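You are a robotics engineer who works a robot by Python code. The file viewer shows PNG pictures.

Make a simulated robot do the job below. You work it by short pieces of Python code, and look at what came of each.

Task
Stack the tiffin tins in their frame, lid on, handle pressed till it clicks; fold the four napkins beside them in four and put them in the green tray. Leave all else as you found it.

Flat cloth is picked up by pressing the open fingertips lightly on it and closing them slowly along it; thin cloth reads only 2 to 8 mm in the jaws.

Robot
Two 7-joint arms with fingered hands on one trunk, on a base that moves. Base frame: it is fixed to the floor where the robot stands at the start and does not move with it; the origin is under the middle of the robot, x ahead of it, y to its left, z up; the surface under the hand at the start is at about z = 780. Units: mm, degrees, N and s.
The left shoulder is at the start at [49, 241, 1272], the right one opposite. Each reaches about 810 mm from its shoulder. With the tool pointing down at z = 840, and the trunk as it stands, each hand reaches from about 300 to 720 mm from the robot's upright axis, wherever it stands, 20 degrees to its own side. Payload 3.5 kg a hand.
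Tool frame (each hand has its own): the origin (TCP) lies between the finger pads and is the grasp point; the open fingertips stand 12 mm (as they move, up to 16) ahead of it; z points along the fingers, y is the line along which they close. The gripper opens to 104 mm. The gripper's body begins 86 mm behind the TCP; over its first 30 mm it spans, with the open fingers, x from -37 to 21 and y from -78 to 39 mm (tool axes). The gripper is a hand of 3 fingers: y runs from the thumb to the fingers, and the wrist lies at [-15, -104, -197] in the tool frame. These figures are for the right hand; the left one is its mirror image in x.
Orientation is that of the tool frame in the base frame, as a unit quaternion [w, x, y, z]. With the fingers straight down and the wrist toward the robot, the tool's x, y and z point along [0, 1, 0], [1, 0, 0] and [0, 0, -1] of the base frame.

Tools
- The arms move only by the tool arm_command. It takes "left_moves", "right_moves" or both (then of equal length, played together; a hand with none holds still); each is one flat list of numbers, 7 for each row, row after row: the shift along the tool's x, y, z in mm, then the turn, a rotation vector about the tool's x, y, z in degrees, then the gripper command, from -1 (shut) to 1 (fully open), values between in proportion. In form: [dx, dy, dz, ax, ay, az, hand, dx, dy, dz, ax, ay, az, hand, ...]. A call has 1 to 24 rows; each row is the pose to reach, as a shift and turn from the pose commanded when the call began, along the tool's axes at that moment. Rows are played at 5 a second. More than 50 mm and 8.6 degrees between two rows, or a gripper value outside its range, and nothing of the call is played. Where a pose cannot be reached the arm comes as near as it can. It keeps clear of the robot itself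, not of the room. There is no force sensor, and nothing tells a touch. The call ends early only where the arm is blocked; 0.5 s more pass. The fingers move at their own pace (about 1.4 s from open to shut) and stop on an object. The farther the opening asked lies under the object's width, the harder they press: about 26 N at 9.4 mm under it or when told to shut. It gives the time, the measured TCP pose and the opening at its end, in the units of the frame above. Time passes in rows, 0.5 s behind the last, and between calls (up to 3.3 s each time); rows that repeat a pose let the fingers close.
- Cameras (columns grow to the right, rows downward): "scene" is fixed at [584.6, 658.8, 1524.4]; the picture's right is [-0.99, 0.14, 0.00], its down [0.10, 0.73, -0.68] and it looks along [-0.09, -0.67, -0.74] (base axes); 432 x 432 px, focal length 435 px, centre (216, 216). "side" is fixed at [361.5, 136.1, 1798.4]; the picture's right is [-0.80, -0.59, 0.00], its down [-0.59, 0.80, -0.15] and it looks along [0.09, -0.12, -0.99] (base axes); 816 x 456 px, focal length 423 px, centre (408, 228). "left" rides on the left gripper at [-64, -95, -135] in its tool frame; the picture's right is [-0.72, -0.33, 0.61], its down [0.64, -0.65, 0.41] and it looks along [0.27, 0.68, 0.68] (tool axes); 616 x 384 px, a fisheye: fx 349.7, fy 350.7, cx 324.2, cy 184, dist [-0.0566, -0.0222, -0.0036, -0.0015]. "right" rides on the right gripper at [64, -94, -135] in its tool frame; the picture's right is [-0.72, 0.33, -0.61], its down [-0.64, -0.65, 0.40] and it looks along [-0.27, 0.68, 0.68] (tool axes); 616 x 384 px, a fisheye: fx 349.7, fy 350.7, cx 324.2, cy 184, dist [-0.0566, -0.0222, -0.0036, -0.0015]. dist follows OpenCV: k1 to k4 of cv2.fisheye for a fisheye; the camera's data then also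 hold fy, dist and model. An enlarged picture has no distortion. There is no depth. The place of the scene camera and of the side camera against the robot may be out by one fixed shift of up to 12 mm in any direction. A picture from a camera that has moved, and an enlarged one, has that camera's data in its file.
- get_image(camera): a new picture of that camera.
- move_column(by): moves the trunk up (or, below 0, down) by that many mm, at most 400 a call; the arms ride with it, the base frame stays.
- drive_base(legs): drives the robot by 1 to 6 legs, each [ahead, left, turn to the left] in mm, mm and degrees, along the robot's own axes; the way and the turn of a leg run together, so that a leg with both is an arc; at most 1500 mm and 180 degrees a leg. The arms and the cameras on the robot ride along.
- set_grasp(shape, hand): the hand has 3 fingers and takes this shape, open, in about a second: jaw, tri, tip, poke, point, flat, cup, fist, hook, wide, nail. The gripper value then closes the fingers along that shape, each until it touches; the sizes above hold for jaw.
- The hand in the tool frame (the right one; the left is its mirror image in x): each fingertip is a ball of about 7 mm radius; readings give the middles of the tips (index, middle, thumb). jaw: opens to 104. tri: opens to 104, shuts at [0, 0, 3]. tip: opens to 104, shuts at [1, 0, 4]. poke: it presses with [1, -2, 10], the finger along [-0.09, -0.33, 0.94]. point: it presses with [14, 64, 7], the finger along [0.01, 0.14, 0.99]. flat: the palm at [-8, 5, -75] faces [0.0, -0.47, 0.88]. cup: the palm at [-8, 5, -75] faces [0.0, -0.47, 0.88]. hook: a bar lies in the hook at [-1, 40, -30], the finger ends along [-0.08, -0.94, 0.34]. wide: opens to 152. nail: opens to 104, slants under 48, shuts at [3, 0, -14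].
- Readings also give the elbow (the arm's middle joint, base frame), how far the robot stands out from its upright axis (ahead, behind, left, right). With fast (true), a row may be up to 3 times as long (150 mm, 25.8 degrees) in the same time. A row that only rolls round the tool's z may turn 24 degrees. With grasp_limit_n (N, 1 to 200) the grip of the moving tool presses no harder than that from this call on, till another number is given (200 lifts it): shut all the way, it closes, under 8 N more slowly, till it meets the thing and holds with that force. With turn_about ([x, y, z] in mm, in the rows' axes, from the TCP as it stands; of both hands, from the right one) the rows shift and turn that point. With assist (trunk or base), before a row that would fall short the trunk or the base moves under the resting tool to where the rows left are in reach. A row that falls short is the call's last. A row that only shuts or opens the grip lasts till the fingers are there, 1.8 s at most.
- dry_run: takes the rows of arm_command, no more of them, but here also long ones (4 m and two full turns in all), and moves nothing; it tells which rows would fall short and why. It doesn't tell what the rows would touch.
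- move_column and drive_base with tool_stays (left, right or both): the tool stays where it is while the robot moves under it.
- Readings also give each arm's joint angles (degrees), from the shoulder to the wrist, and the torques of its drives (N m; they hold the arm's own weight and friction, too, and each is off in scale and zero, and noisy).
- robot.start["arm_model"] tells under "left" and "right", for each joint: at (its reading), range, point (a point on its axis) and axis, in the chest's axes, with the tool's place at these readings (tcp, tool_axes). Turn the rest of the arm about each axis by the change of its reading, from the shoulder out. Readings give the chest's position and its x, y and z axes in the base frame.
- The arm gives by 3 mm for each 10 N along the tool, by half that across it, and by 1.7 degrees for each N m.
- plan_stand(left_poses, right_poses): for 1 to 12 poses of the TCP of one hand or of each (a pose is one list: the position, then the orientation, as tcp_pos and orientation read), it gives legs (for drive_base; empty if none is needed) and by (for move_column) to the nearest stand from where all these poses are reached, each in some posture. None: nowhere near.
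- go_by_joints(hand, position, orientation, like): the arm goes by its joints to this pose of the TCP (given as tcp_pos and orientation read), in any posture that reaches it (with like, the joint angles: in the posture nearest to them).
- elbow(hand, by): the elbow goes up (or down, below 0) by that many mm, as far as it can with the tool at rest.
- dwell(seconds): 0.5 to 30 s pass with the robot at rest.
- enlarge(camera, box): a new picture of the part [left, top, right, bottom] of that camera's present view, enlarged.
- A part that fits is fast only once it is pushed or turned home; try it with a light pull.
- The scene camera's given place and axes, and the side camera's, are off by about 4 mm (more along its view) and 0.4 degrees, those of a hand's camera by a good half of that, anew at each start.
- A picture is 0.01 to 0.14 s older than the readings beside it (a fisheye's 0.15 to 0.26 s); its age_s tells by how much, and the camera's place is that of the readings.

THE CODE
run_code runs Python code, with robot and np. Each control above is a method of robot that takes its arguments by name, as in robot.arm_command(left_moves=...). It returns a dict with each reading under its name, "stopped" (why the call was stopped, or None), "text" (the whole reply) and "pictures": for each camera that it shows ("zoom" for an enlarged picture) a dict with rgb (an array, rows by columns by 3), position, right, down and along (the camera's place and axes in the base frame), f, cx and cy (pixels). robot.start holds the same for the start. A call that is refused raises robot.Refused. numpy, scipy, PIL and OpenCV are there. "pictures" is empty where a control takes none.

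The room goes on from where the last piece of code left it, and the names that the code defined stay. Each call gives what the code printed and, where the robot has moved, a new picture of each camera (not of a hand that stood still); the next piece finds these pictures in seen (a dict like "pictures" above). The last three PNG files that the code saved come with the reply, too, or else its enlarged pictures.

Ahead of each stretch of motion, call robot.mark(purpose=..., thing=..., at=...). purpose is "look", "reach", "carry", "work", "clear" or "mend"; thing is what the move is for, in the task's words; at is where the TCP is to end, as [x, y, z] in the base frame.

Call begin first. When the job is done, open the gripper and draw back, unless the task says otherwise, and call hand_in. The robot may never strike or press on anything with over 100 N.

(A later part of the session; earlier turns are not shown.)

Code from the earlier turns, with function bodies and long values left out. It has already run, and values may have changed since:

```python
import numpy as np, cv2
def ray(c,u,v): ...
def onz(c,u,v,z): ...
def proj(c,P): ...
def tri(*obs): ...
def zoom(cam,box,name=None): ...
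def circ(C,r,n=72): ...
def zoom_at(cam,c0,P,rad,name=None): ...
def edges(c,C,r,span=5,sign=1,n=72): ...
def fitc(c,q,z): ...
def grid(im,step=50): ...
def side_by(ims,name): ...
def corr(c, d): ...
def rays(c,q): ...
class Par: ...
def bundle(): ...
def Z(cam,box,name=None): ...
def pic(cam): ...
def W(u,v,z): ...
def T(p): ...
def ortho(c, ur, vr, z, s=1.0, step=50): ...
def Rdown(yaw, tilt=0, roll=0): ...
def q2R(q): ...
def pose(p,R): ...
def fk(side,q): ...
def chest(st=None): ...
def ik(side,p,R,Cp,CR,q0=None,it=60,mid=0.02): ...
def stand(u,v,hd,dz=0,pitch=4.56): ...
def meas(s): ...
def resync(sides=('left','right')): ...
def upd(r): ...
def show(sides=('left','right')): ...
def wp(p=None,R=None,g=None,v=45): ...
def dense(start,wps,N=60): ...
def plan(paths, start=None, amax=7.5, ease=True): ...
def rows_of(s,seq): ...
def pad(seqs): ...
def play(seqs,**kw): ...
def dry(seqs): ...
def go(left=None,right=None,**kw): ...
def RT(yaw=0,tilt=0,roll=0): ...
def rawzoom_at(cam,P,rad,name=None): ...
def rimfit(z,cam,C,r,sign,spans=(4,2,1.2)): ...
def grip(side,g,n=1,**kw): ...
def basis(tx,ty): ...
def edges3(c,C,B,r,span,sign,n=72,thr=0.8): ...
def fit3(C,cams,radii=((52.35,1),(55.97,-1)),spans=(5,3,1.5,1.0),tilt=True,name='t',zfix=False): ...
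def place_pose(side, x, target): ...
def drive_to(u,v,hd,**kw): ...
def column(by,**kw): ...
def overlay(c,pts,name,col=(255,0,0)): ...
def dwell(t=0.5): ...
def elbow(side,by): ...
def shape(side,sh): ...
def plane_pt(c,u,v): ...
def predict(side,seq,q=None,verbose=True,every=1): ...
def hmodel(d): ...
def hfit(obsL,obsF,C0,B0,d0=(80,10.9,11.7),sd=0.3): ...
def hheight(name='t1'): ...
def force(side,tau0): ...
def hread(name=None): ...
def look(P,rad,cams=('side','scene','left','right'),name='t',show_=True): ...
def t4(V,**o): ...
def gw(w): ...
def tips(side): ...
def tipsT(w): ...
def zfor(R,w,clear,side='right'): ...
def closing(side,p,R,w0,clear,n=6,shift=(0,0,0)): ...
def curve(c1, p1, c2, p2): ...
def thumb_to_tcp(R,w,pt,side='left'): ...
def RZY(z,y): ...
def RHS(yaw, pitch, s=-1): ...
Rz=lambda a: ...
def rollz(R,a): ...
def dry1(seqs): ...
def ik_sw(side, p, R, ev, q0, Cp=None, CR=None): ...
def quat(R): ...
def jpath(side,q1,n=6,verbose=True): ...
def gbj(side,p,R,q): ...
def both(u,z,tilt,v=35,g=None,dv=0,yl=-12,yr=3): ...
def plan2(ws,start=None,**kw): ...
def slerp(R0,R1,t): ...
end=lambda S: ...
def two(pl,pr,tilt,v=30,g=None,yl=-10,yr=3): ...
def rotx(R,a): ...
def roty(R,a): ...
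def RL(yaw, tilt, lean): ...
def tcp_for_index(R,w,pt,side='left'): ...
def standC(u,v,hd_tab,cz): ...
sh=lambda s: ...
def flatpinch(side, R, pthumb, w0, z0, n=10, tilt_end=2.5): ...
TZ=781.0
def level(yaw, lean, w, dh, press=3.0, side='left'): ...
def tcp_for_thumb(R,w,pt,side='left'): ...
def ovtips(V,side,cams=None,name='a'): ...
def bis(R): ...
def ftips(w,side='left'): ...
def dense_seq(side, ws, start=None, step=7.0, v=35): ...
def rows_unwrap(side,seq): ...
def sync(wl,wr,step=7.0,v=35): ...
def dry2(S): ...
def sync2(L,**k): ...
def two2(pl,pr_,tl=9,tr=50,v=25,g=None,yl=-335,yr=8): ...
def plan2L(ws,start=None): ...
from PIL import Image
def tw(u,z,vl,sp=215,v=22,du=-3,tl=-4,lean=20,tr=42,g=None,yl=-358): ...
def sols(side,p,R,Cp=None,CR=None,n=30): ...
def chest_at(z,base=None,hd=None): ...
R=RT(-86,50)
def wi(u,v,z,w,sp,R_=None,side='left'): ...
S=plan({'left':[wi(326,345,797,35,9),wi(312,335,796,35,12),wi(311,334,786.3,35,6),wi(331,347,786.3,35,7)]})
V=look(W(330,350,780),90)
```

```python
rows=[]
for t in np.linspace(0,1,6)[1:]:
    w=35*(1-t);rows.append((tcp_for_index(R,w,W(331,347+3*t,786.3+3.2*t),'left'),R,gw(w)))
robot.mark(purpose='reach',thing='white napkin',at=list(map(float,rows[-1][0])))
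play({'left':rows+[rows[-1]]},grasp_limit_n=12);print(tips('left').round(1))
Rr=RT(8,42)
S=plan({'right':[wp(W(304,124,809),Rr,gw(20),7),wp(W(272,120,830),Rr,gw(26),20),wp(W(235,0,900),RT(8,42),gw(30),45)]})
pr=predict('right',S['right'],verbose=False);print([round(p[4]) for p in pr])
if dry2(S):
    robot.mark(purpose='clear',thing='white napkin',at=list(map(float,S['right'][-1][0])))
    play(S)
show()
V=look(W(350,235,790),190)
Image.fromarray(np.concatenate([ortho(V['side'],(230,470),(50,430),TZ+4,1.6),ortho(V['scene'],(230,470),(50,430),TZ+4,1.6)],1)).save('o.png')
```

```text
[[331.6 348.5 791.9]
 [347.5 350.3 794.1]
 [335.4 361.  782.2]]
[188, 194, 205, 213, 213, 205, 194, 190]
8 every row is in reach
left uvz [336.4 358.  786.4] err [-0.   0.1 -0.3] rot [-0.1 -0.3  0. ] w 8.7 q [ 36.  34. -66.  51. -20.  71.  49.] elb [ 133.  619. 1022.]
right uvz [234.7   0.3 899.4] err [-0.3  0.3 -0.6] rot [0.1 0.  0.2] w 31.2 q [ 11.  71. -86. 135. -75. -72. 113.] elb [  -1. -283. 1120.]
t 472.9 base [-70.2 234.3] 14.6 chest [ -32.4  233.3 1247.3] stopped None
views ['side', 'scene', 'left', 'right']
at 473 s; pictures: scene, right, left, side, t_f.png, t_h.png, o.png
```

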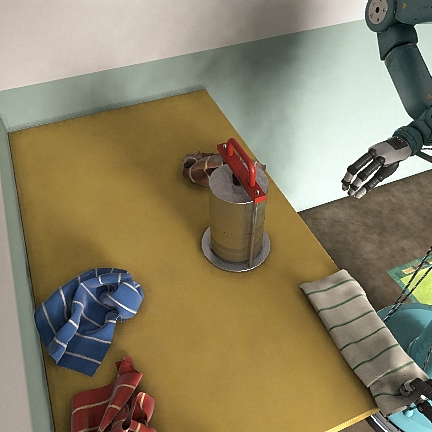

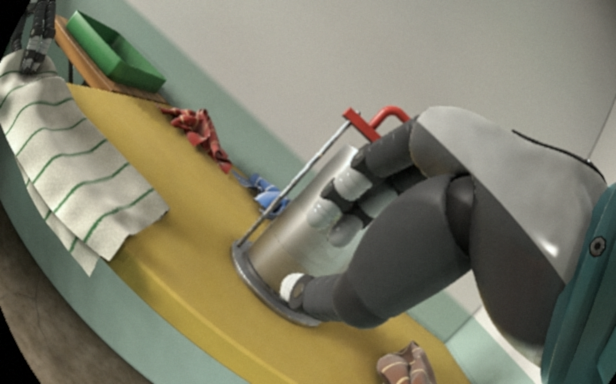

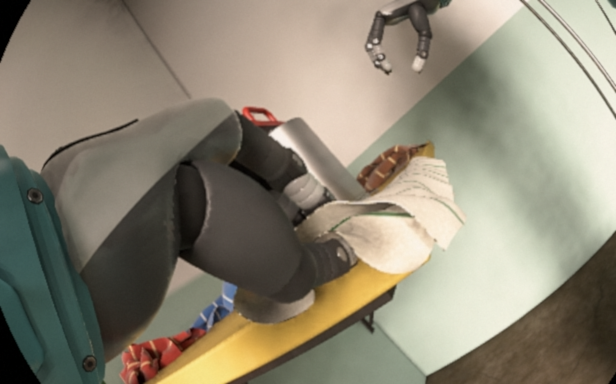

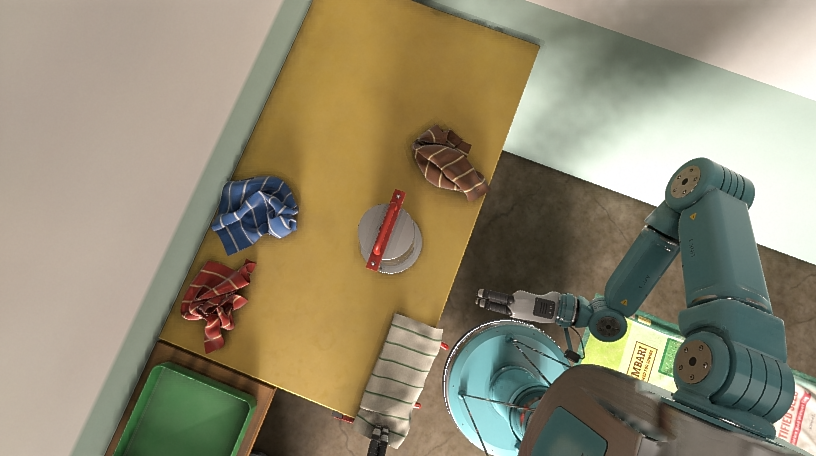

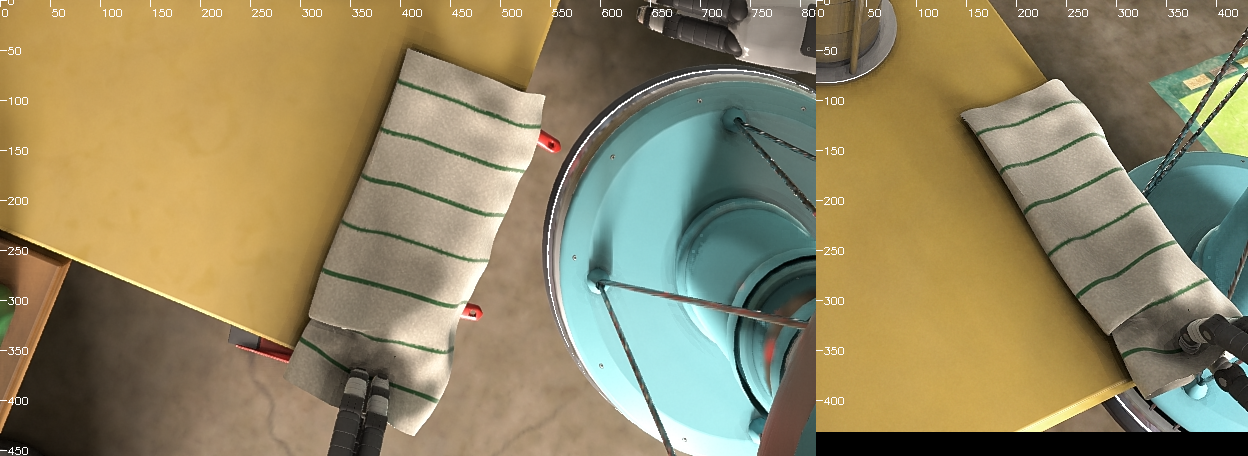

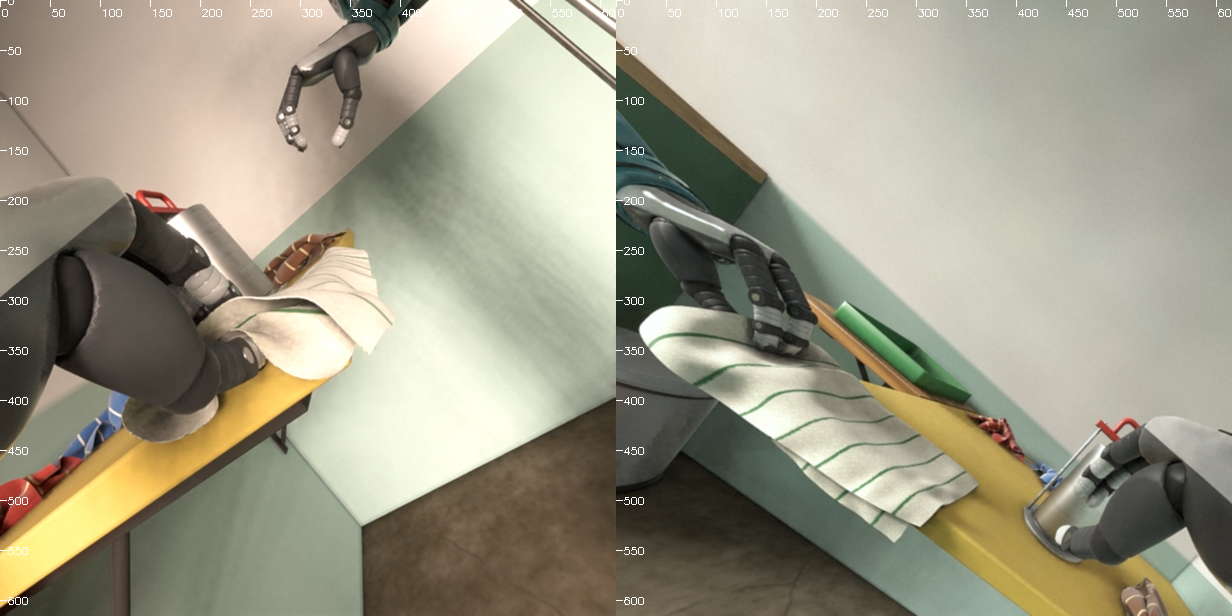

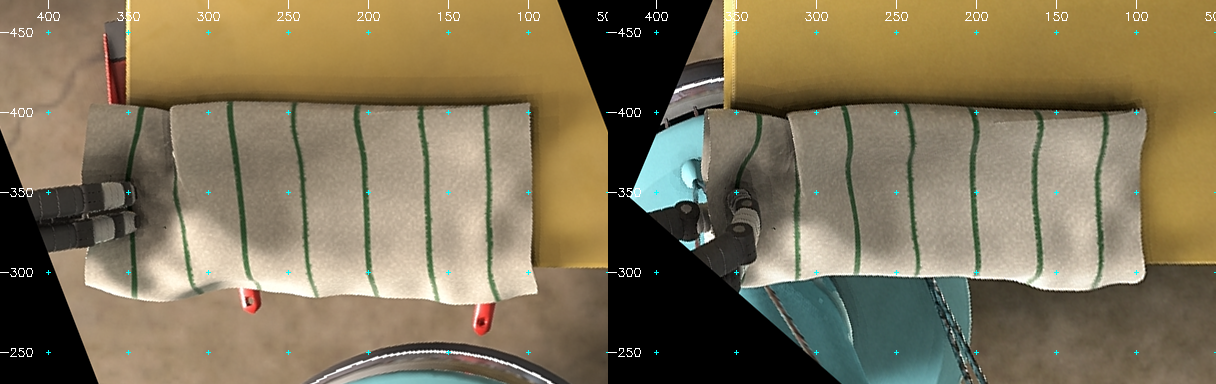

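```python
def fl(v,z,t,sp=22,u=336,yaw=-86,g=-1): return wp(W(u,v,z),RT(yaw,t),g,sp)
A=[fl(352,806,47,10),fl(328,838,40),fl(288,868,28),fl(240,880,16)]
B=[fl(187,864,4,yaw=-84),fl(152,832,-5,yaw=-82),fl(138,810,-8,14,yaw=-82)]
S=plan({'left':A+B});ok=dry2(S)
pr=predict('left',S['left'],every=3)
if ok:
    S=plan({'left':A})
    robot.mark(purpose='work',thing='white napkin',at=list(map(float,W(336,138,810))))
    play(S);show()
    V=look(W(345,220,810),160)
```

```text
16 every row is in reach
l 0 [336. 357. 793.] e 0.0 mg 47 elb [ 131.  627. 1026.] wr [336. 575. 842.] frame 368 [ 36.  36. -66.  55. -20.  68.  50.]
l 3 [336. 332. 834.] e 0.0 mg 65 elb [ 131.  665. 1058.] wr [336. 541. 913.] frame 346 [ 40.  44. -71.  79. -26.  49.  63.]
l 6 [336. 280. 871.] e 0.0 mg 46 elb [ 188.  665. 1121.] wr [ 338.  460. 1003.] frame 299 [ 64.  45. -94.  98. -45.  24.  96.]
l 9 [336. 216. 876.] e 0.0 mg 17 elb [ 279.  561. 1230.] wr [ 340.  355. 1051.] frame 245 [  96.   21. -130.  100.  -51.    4.  131.]
l 12 [336. 161. 842.] e 0.0 mg 2 elb [ 286.  418. 1267.] wr [ 338.  257. 1044.] frame 199 [ 104.   -7. -145.   88.  -42.    1.  149.]
l 15 [336. 138. 810.] e 0.0 mg 1 elb [ 277.  381. 1236.] wr [ 340.  215. 1020.] frame 180 [  98.  -14. -146.   77.  -51.    8.  161.]
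left uvz [335.4 239.7 879.4] err [-0.6 -0.3 -0.6] rot [-0.1 -0.4 -0.1] w 4.3 q [  85.   34. -117.  101.  -56.   12.  123.] elb [ 250.  617. 1186.]
right uvz [234.8   0.7 899. ] err [-0.2  0.7 -1. ] rot [ 0.  0. -0.] w 31.2 q [ 11.  70. -86. 135. -75. -73. 113.] elb [  -1. -283. 1119.]
t 475.6 base [-70.2 234.3] 14.6 chest [ -32.3  233.4 1247.3] stopped None
views ['side', 'scene', 'left', 'right']
at 476 s; pictures: scene, left, side, t_f.png, t_h.png
```

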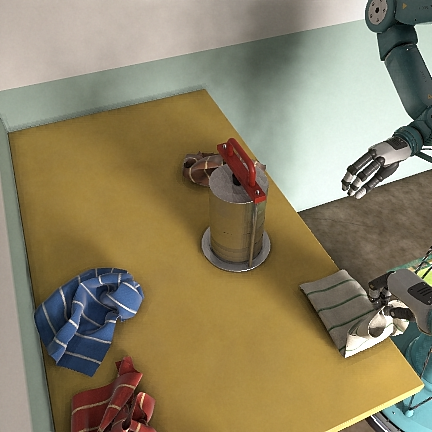

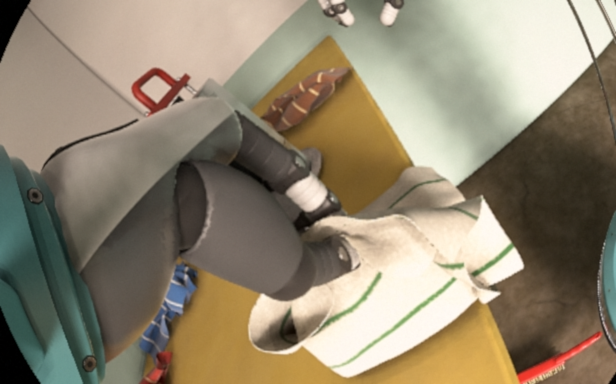

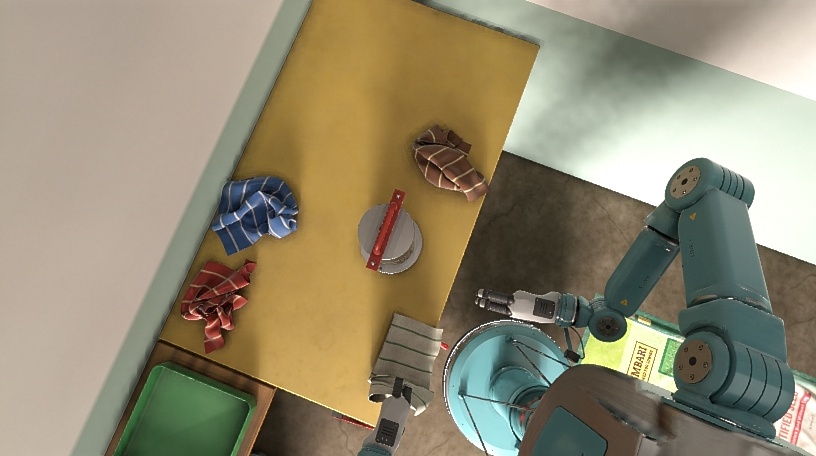

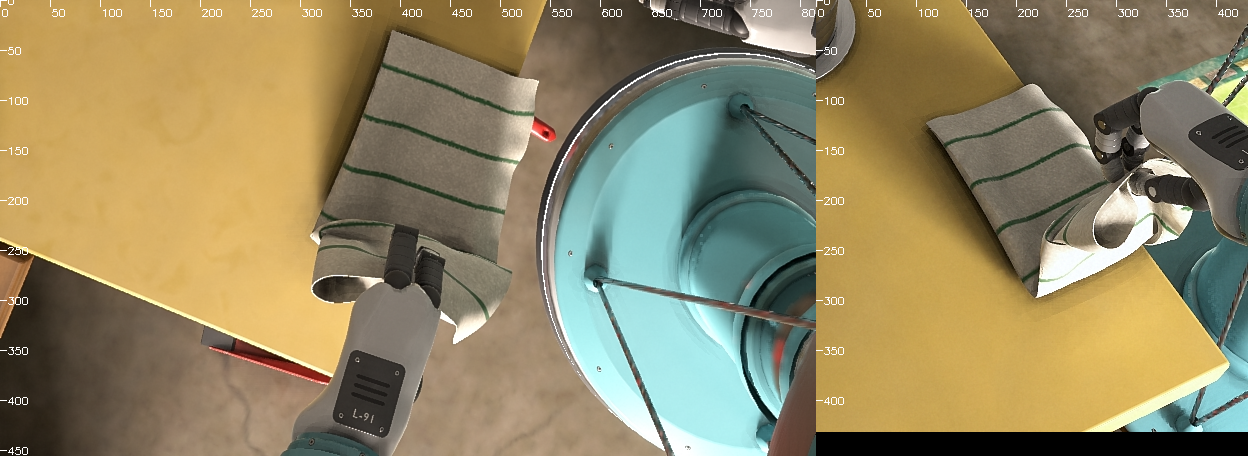

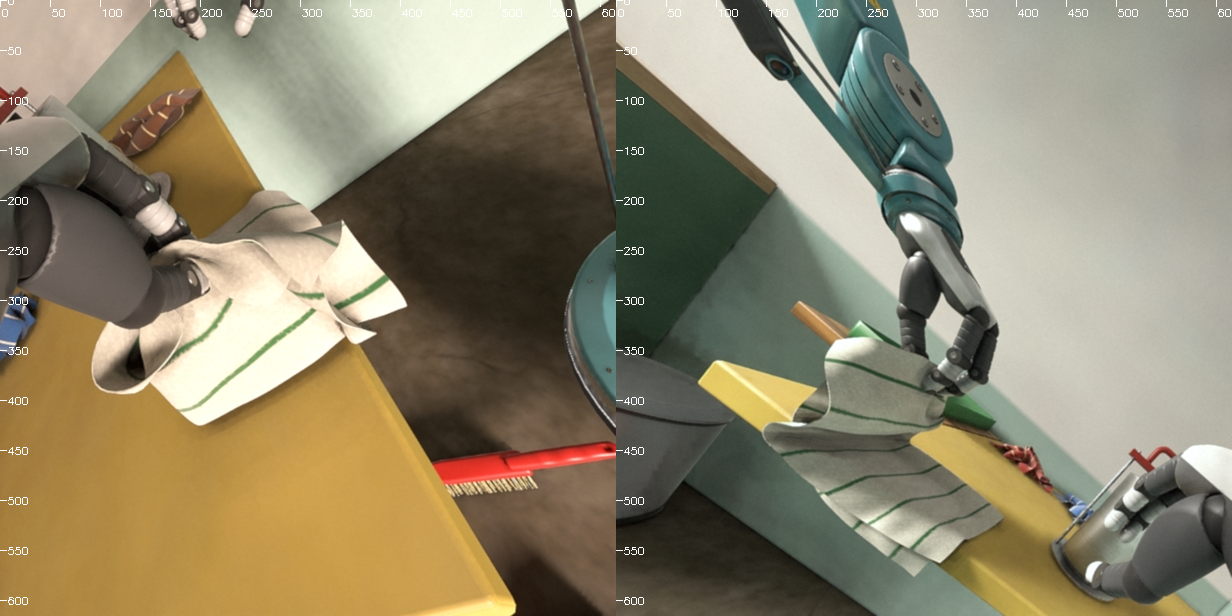

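```python
S=plan({'left':B})
if dry2(S):
    play(S);show()
    V=look(W(340,175,800),130)
    Image.fromarray(np.concatenate([ortho(V['side'],(230,470),(50,300),TZ+10,2),ortho(V['scene'],(230,470),(50,300),TZ+10,2)],1)).save('o.png')
```

```text
8 every row is in reach
left uvz [335.3 138.  809.5] err [-0.7  0.  -0.5] rot [-0.1 -0.3 -0.1] w 4.4 q [  98.  -14. -145.   77.  -58.    8.  168.] elb [ 278.  383. 1235.]
right uvz [234.9   0.5 899.1] err [-0.1  0.5 -0.9] rot [ 0.  0. -0.] w 31.2 q [ 11.  71. -86. 135. -75. -73. 113.] elb [  -1. -283. 1118.]
t 477.6 base [-70.2 234.2] 14.6 chest [ -32.1  233.3 1246.3] stopped None
views ['side', 'scene', 'left', 'right']
at 483 s; pictures: scene, left, side, t_f.png, t_h.png, o.png
```

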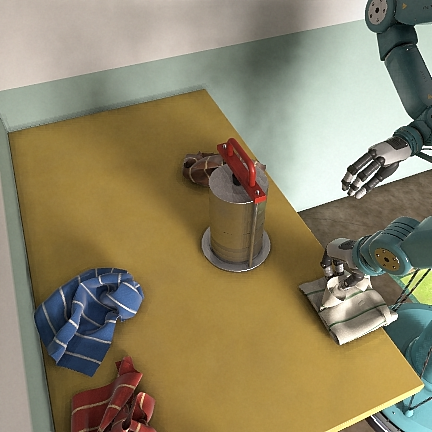

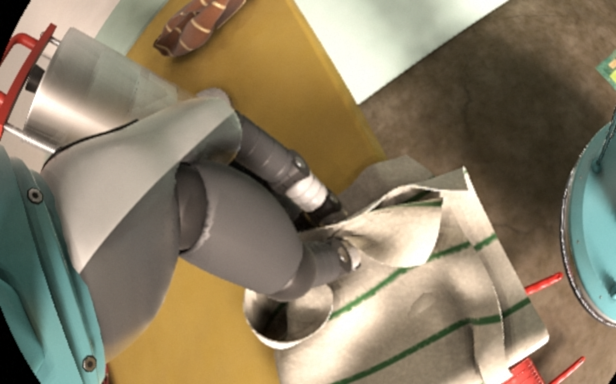

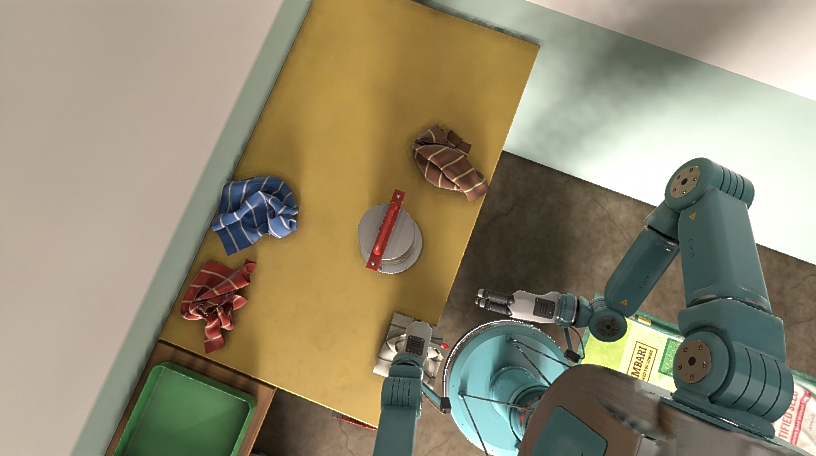

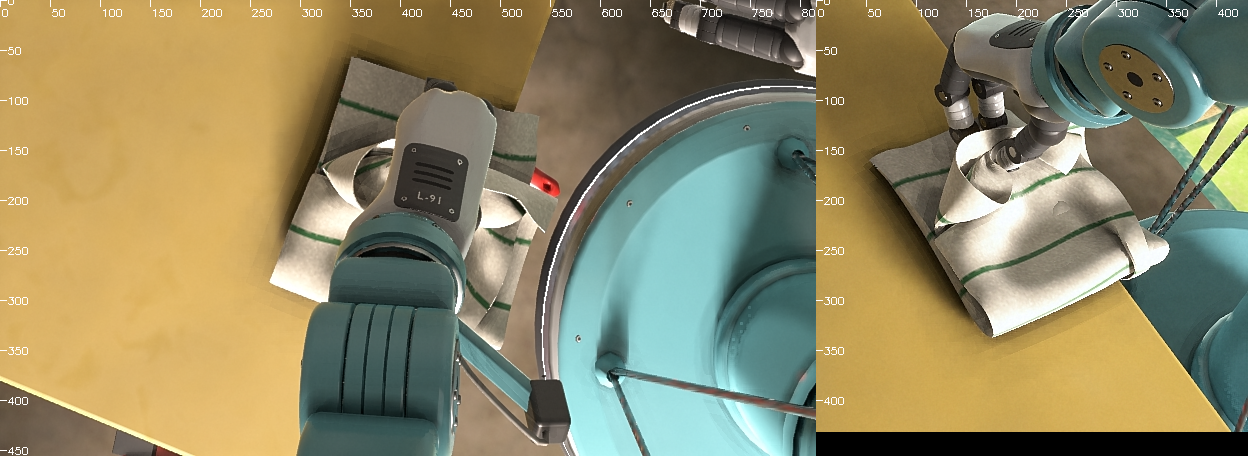

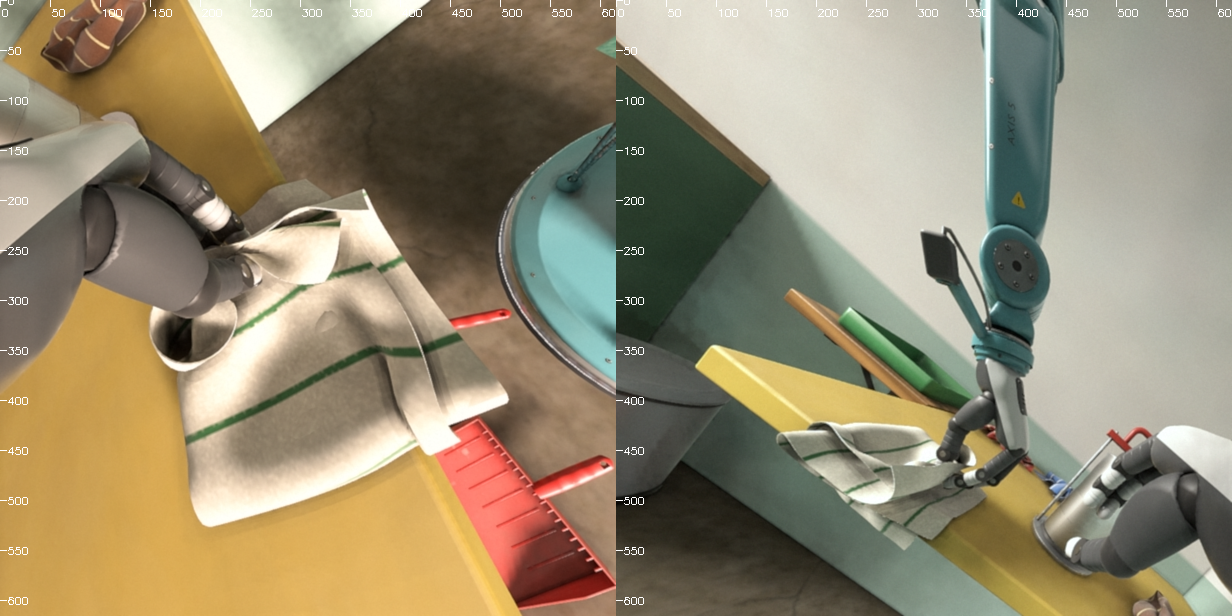

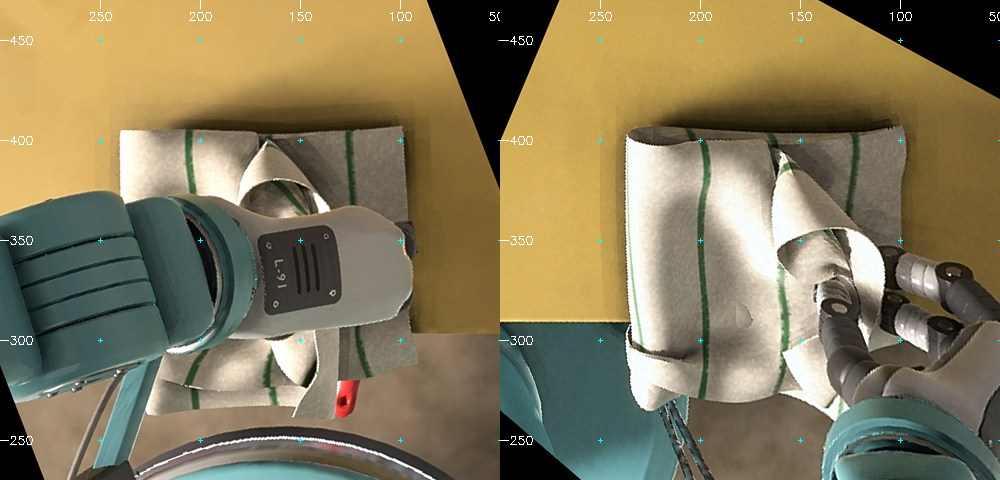

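```python
for t,yaw in[(-20,-82),(-30,-82),(-30,-72),(-40,-80),(-40,-65)]:
    S=plan({'left':[fl(128,802,t,8,yaw=yaw),fl(118,806,t,8,yaw=yaw,g=gw(20)),fl(85,812,t,15,yaw=yaw,g=gw(20))]})
    print(t,yaw,end=' ');dry2(S)
pr=predict('left',S['left'],every=3)
```

```text
-20 -82 7 every row is in reach
-30 -82 8 left hand would fall short: row 7, 8 (row 7: joint 2 at its end (1 is at the shoulder); short by 5.0 mm and 0.0 degrees; the last pose is in reach with the trunk moved by -100.0 mm; with assist the robot looks for a place from which the rows are in r
-30 -72 9 left hand would fall short: row 4, 5, 6, 7, 8, 9 (row 4: joint 2, 3, 7 at its end (1 is at the shoulder); short by 6.0 mm and 6.0 degrees; the last pose is in reach with the trunk moved by -100.0 mm; with assist the robot looks for a place from which
-40 -80 10 left hand would fall short: row 6, 7, 8, 9, 10 (row 6: joint 2 at its end (1 is at the shoulder); short by 8.0 mm and 3.0 degrees; no clear posture reaches the last pose from here; it does with the base 0.0 mm ahead and -100.0 to the left; it does wi
-40 -65 10 left hand would fall short: row 4, 5, 6, 7, 8, 9, 10 (row 4: joint 2, 3, 7 at its end (1 is at the shoulder); short by 3.0 mm and 7.0 degrees; the last pose is in reach with the trunk moved by -200.0 mm; with assist the robot looks for a place from w
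l 0 [336. 138. 809.] e 0.0 mg 0 elb [ 273.  368. 1237.] wr [ 342.  202. 1023.] frame 180 [  99.  -17. -147.   74.  -51.   12.  166.]
l 3 [336. 136. 803.] e 9.6 mg 0 elb [ 251.  336. 1178.] wr [ 370.  135. 1024.] frame 160 [  86.  -23. -136.   47.  -60.   48.  172.]
l 6 [336. 119. 806.] e 17.4 mg 0 elb [ 203.  330. 1085.] wr [ 362.  107. 1028.] frame 143 [  57.  -23.  -68.   39. -140.   82.  172.]
l 9 [336.  85. 812.] e 37.8 mg 0 elb [ 203.  330. 1085.] wr [ 357.  101. 1038.] frame 138 [  57.  -23.  -68.   41. -138.   80.  172.]
at 489 s; pictures: scene, side
```

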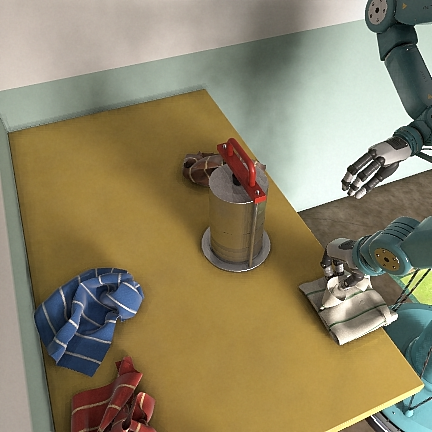

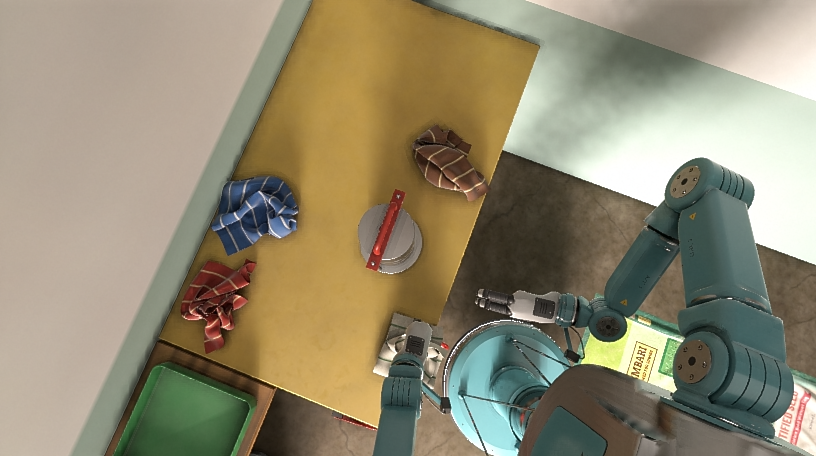

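```python
S=plan({'left':[fl(125,801,-24,8,yaw=-84)]})
if dry2(S):
    play(S);show()
    V=look(W(340,165,800),110)
```

```text
4 every row is in reach
left uvz [335.  124.4 800.6] err [-1.  -0.6 -0.4] rot [-0.1 -0.6 -0.2] w 4.4 q [  89.  -21. -136.   57.  -66.   38.  167.] elb [ 259.  346. 1192.]
right uvz [234.8   0.4 899. ] err [-0.2  0.4 -1. ] rot [ 0.  0. -0.] w 31.2 q [ 11.  70. -86. 135. -75. -73. 113.] elb [  -2. -282. 1119.]
t 495.2 base [-70.2 234.2] 14.6 chest [ -32.5  233.3 1247.6] stopped None
views ['side', 'scene', 'left', 'right']
at 496 s; pictures: scene, left, side, t_f.png, t_h.png
```

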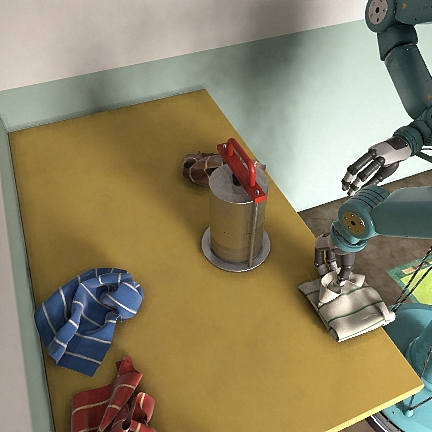

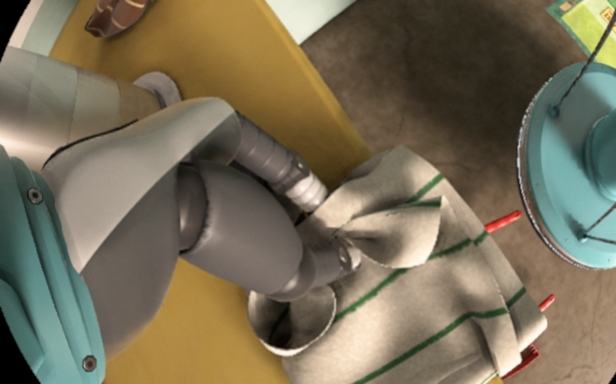

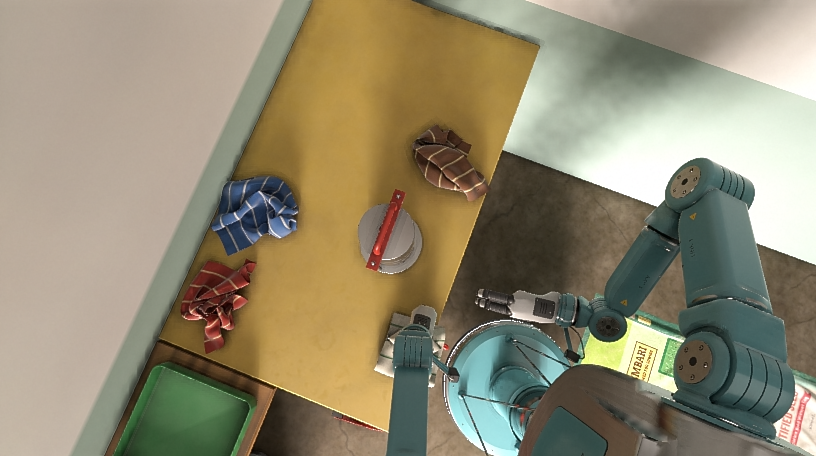

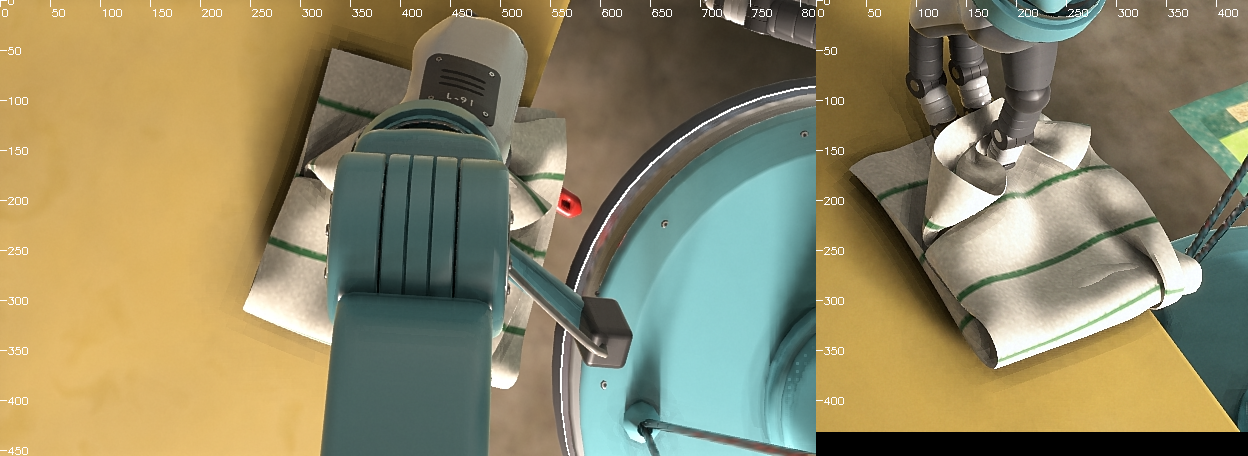

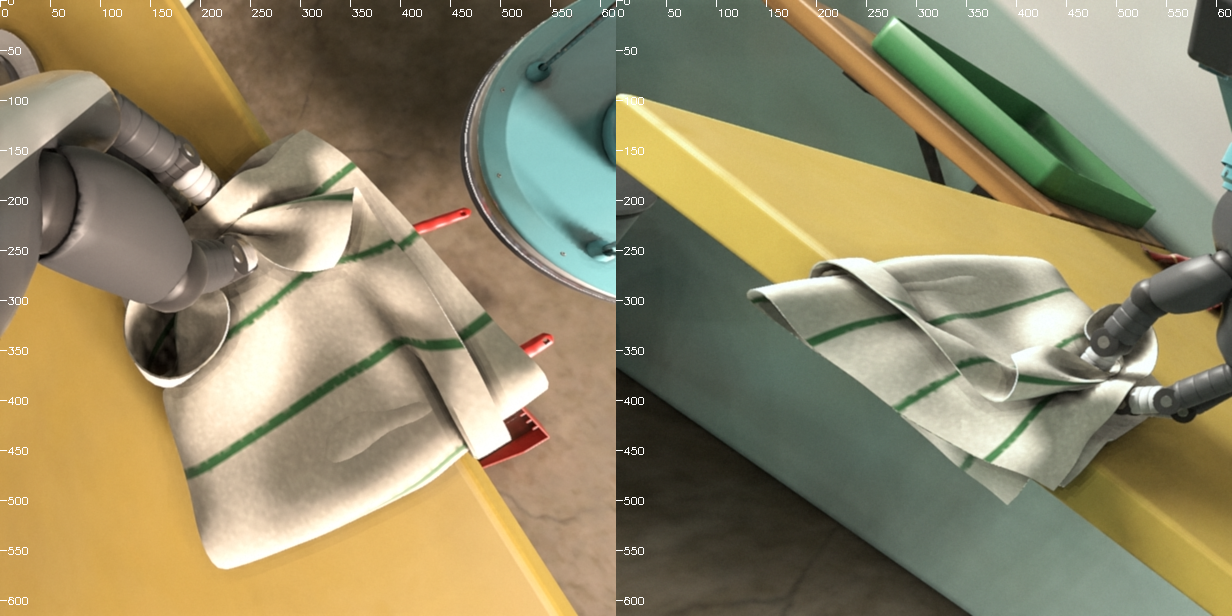

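```python
def wt(u,v,z,w,sp,R_,side='left'): return wp(tcp_for_thumb(R_,w,W(u,v,z),side),R_,gw(w),sp)
S=plan({'left':[wt(336,130,801,18,6,RT(-85,-17)),wt(338,102,798,20,10,RT(-86,-10)),wt(330,105,870,24,30,RT(-80,8))]})
if dry2(S):
    robot.mark(purpose='clear',thing='white napkin',at=list(map(float,S['left'][-1][0])))
    play(S);show()
    V=look(W(340,165,800),110)
```

```text
10 every row is in reach
left uvz [333.5  85.9 875.2] err [ 0.1 -0.  -0.6] rot [-0.  -0.3  0.1] w 22.0 q [  56.    7.  -77.   87. -124.   49.  172.] elb [ 228.  480. 1057.]
right uvz [235.    0.5 898.9] err [-0.   0.5 -1.1] rot [ 0.  0. -0.] w 31.2 q [ 11.  71. -86. 135. -75. -73. 113.] elb [  -1. -283. 1118.]
t 498.6 base [-70.2 234.3] 14.6 chest [ -31.9  233.2 1246.2] stopped None
views ['side', 'scene', 'left', 'right']
at 499 s; pictures: scene, left, side, t_f.png, t_h.png
```

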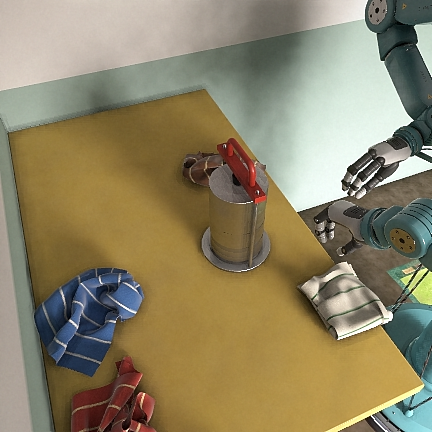

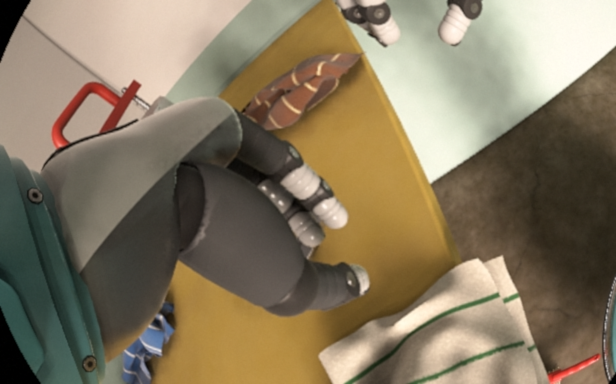

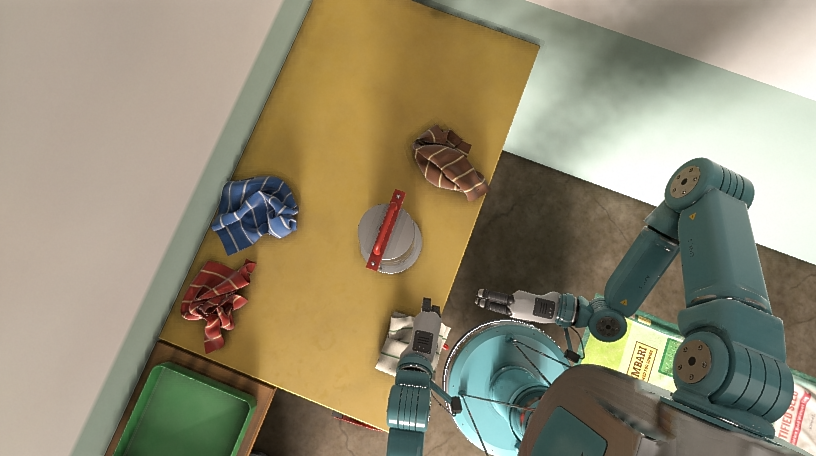

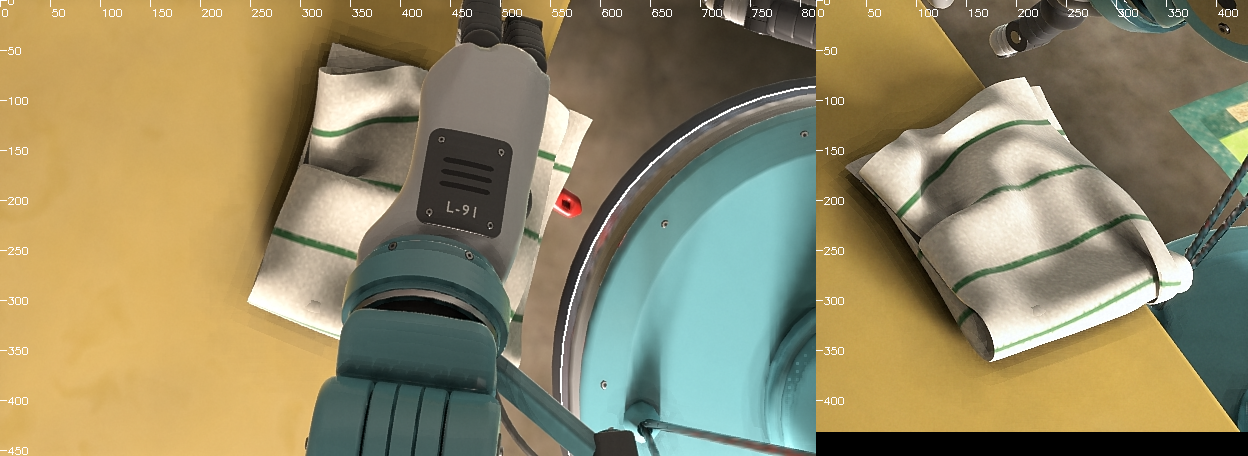

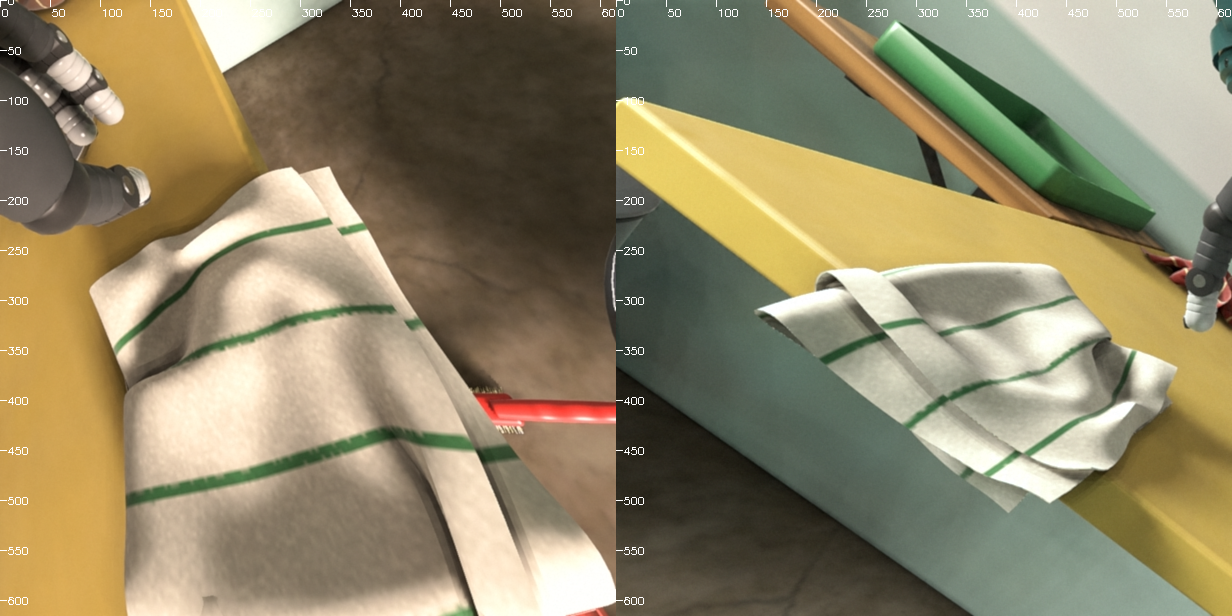

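```python
print('outer s7',t4(V,left=(331,222),right=(1018-616,455)))
print('outer s6',t4(V,left=(394,309),right=(946-616,399)))
print('inner s7',t4(V,left=(367,227),right=(987-616,474)))
print('inner s6',t4(V,left=(424,324),right=(906-616,427)))
print('inner s5',t4(V,left=(518,451),right=(821-616,361)))
print('inner corner',t4(V,left=(330,167),right=(1048-616,502)))
for yaw,t in[(-10,60),(-20,60),(-30,60),(-30,70)]:
    Rg=RT(yaw,t)
    S=plan({'left':[wp(W(290,130,880),RT((yaw-80)/2,35),gw(50),45),wt(255,185,750,70,40,Rg),wt(294,170,738,70,15,Rg),wt(295,168,776,0,10,Rg)]})
    print(yaw,t,end=' ');dry2(S)
pr=predict('left',S['left'],every=4)
```

```text
outer s7 (array([280.7, 112.8, 775.6]), array([1., 1.]))
outer s6 (array([275.7, 151.4, 779.1]), array([0.2, 0.2]))
inner s7 (array([269.9, 115.6, 766.3]), array([0.8, 0.8]))
inner s6 (array([271.1, 155. , 760.3]), array([0.7, 0.7]))
inner s5 (array([266.1, 194.1, 765.8]), array([0.4, 0.4]))
inner corner (array([269. ,  86.7, 774.2]), array([0.3, 0.3]))
-10 60 20 left hand would fall short: row 6, 7, 8, 9, 10, 11, 12, 13, 14, 15, 16, 17, 18, 19, 20 (row 6: the arm would meet the robot's body; short by 8.0 mm and 6.0 degrees; another posture of the arm reaches the last pose; with assist the robot looks for a p
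-20 60 19 every row is in reach
-30 60 18 every row is in reach
-30 70 19 every row is in reach
l 0 [327.  91. 877.] e 0.0 mg 12 elb [158. 459. 993.] wr [ 310.  231. 1051.] frame 151 [  36.    2.  -55.   92. -138.   61.  160.]
l 4 [293. 126. 880.] e 0.0 mg 12 elb [-30. 448. 943.] wr [201. 297. 991.] frame 200 [  -3.   -2.  -34.  112. -152.   44.  144.]
l 8 [274. 160. 846.] e 0.0 mg 18 elb [-62. 517. 949.] wr [113. 313. 872.] frame 237 [  -8.   12.  -47.   98. -146.  -16.  143.]
l 12 [284. 172. 784.] e 0.0 mg 15 elb [-10. 471. 941.] wr [100. 295. 753.] frame 239 [   3.    4.  -57.   59. -149.  -60.  154.]
l 16 [300. 166. 782.] e 0.0 mg 15 elb [  3. 461. 942.] wr [116. 290. 751.] frame 225 [   5.    2.  -57.   55. -149.  -60.  155.]
l 18 [295. 168. 785.] e 0.0 mg 15 elb [ -2. 466. 942.] wr [111. 292. 754.] frame 229 [   4.    3.  -57.   57. -149.  -59.  155.]
at 499 s; pictures: scene, side
```

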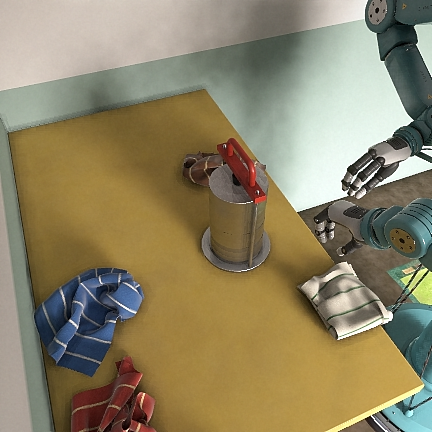

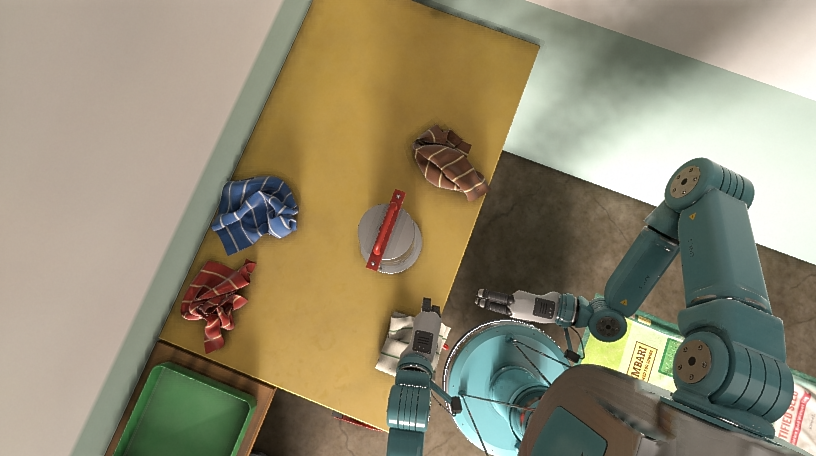

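```python
for base,hd,cz in[((-40,260),-5,1150),((0,300),-5,1150),((20,330),-8,1180)]:
    C=chest_at(cz,base,hd);q=np.array([4,3,-57,57,-149,-59,155.]);print(base,hd,cz)
    for p,yaw,t in[((400,300,960),-20,40),((600,450,990),-20,35),((820,480,930),-20,35),((715,480,810),-20,25),((820,640,940),-20,35),((715,640,810),-20,25)]:
        q,e,mg,pts=ik('left',W(*p),RT(yaw,t),*C,q0=q);print(' ',p,round(e),round(mg),q.round(),T(pts[3]).round())
V=look(W(760,380,790),330,cams=('side','scene'))
```

```text
(-40, 260) -5 1150
  (400, 300, 960) 65 0 [  51.   47. -108.  144.  -50. -108.   93.] [ 350.  587. 1001.]
  (600, 450, 990) 0 18 [ 71.  93. -84. 126.   9. -34.  83.] [ 236.  737. 1149.]
  (820, 480, 930) 0 52 [ 59.  54. -56.  54.  87. -14. -16.] [ 365.  612. 1062.]
  (715, 480, 810) 0 67 [ 29.  59. -39.  77.  43. -18.  25.] [ 301.  657. 1012.]
  (820, 640, 940) 7 9 [ 68.  50. -39.  11. 125. -41. -81.] [ 386.  591. 1094.]
  (715, 640, 810) 27 0 [ 56.  48. -31.   2. 127. -52. -92.] [ 373.  592. 1051.]
(0, 300) -5 1150
  (400, 300, 960) 55 0 [ 10.  25. -72. 144. -66. -95.  57.] [251. 576. 872.]
  (600, 450, 990) 0 7 [ 34.  91. -49. 137.   5. -46.  88.] [ 287.  773. 1148.]
  (820, 480, 930) 0 70 [ 58.  61. -64.  74.  34. -16.  44.] [ 388.  680. 1070.]
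  (715, 480, 810) 0 53 [ 33.  65. -54.  91.  10. -23.  66.] [ 340.  712. 1036.]
  (820, 640, 940) 0 54 [ 71.  71. -86.  56. -11.  15. 100.] [ 367.  715. 1111.]
  (715, 640, 810) 0 69 [ 31.  78. -59.  75.  17.   5.  67.] [ 313.  751. 1084.]
(20, 330) -8 1180
  (400, 300, 960) 29 0 [  5.  25. -72. 144. -67. -94.  58.] [257. 604. 898.]
  (600, 450, 990) 0 4 [ 27.  89. -49. 140.  -5. -54.  94.] [ 328.  787. 1164.]
  (820, 480, 930) 0 64 [ 50.  63. -61.  80.  11. -19.  67.] [ 405.  706. 1088.]
  (715, 480, 810) 0 51 [ 29.  65. -56.  93.  -5. -27.  82.] [ 365.  730. 1057.]
  (820, 640, 940) 0 65 [ 51.  76. -67.  67.  -9.   7.  94.] [ 373.  751. 1126.]
  (715, 640, 810) 0 63 [ -2.  73. -25.  81. -14.  -1.  91.] [ 316.  775. 1081.]
views ['side', 'scene']
at 499 s; pictures: t_f.png
```

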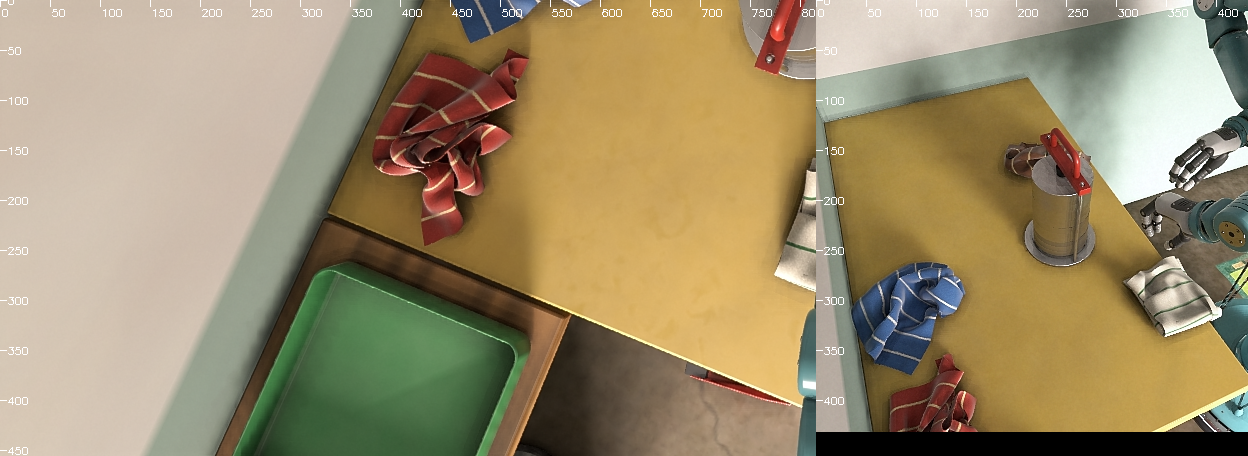

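```python
Rg=RT(-22,64)
S=plan({'left':[wp(W(285,130,880),RT(-52,35),gw(50),45),wt(238,190,770,70,40,RT(-26,58)),wt(255,180,731,72,25,Rg)]})
print([T(p+ftips((g+1)*52)@R_.T)[2].round().tolist() for p,R_,g in S['left']])
if dry2(S):
    robot.mark(purpose='reach',thing='white napkin',at=list(map(float,W(297,165,785))))
    play(S);show();print(tips('left').round())
    V=look(W(300,165,770),100)
```

```text
[[323.0, 110.0, 870.0], [311.0, 118.0, 869.0], [300.0, 126.0, 867.0], [289.0, 134.0, 865.0], [278.0, 143.0, 862.0], [269.0, 151.0, 858.0], [259.0, 161.0, 850.0], [250.0, 172.0, 835.0], [243.0, 182.0, 815.0], [238.0, 189.0, 791.0], [239.0, 189.0, 765.0], [249.0, 183.0, 742.0], [255.0, 180.0, 731.0]]
13 every row is in reach
left uvz [269.8 173.5 771.4] err [-0.5 -0.3 -0.5] rot [-0.  -0.3 -0. ] w 74.6 q [  -4.    0.  -52.   61. -147.  -57.  146.] elb [-43. 452. 945.]
right uvz [235.    0.6 899.3] err [-0.   0.6 -0.7] rot [ 0.  0. -0.] w 31.2 q [ 11.  71. -86. 135. -75. -73. 113.] elb [  -1. -283. 1119.]
t 501.8 base [-70.2 234.3] 14.6 chest [ -32.4  233.4 1247.2] stopped None
[[288. 160. 807.]
 [295. 175. 809.]
 [256. 179. 731.]]
views ['side', 'scene', 'left', 'right']
at 502 s; pictures: scene, left, side, t_f.png, t_h.png
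```

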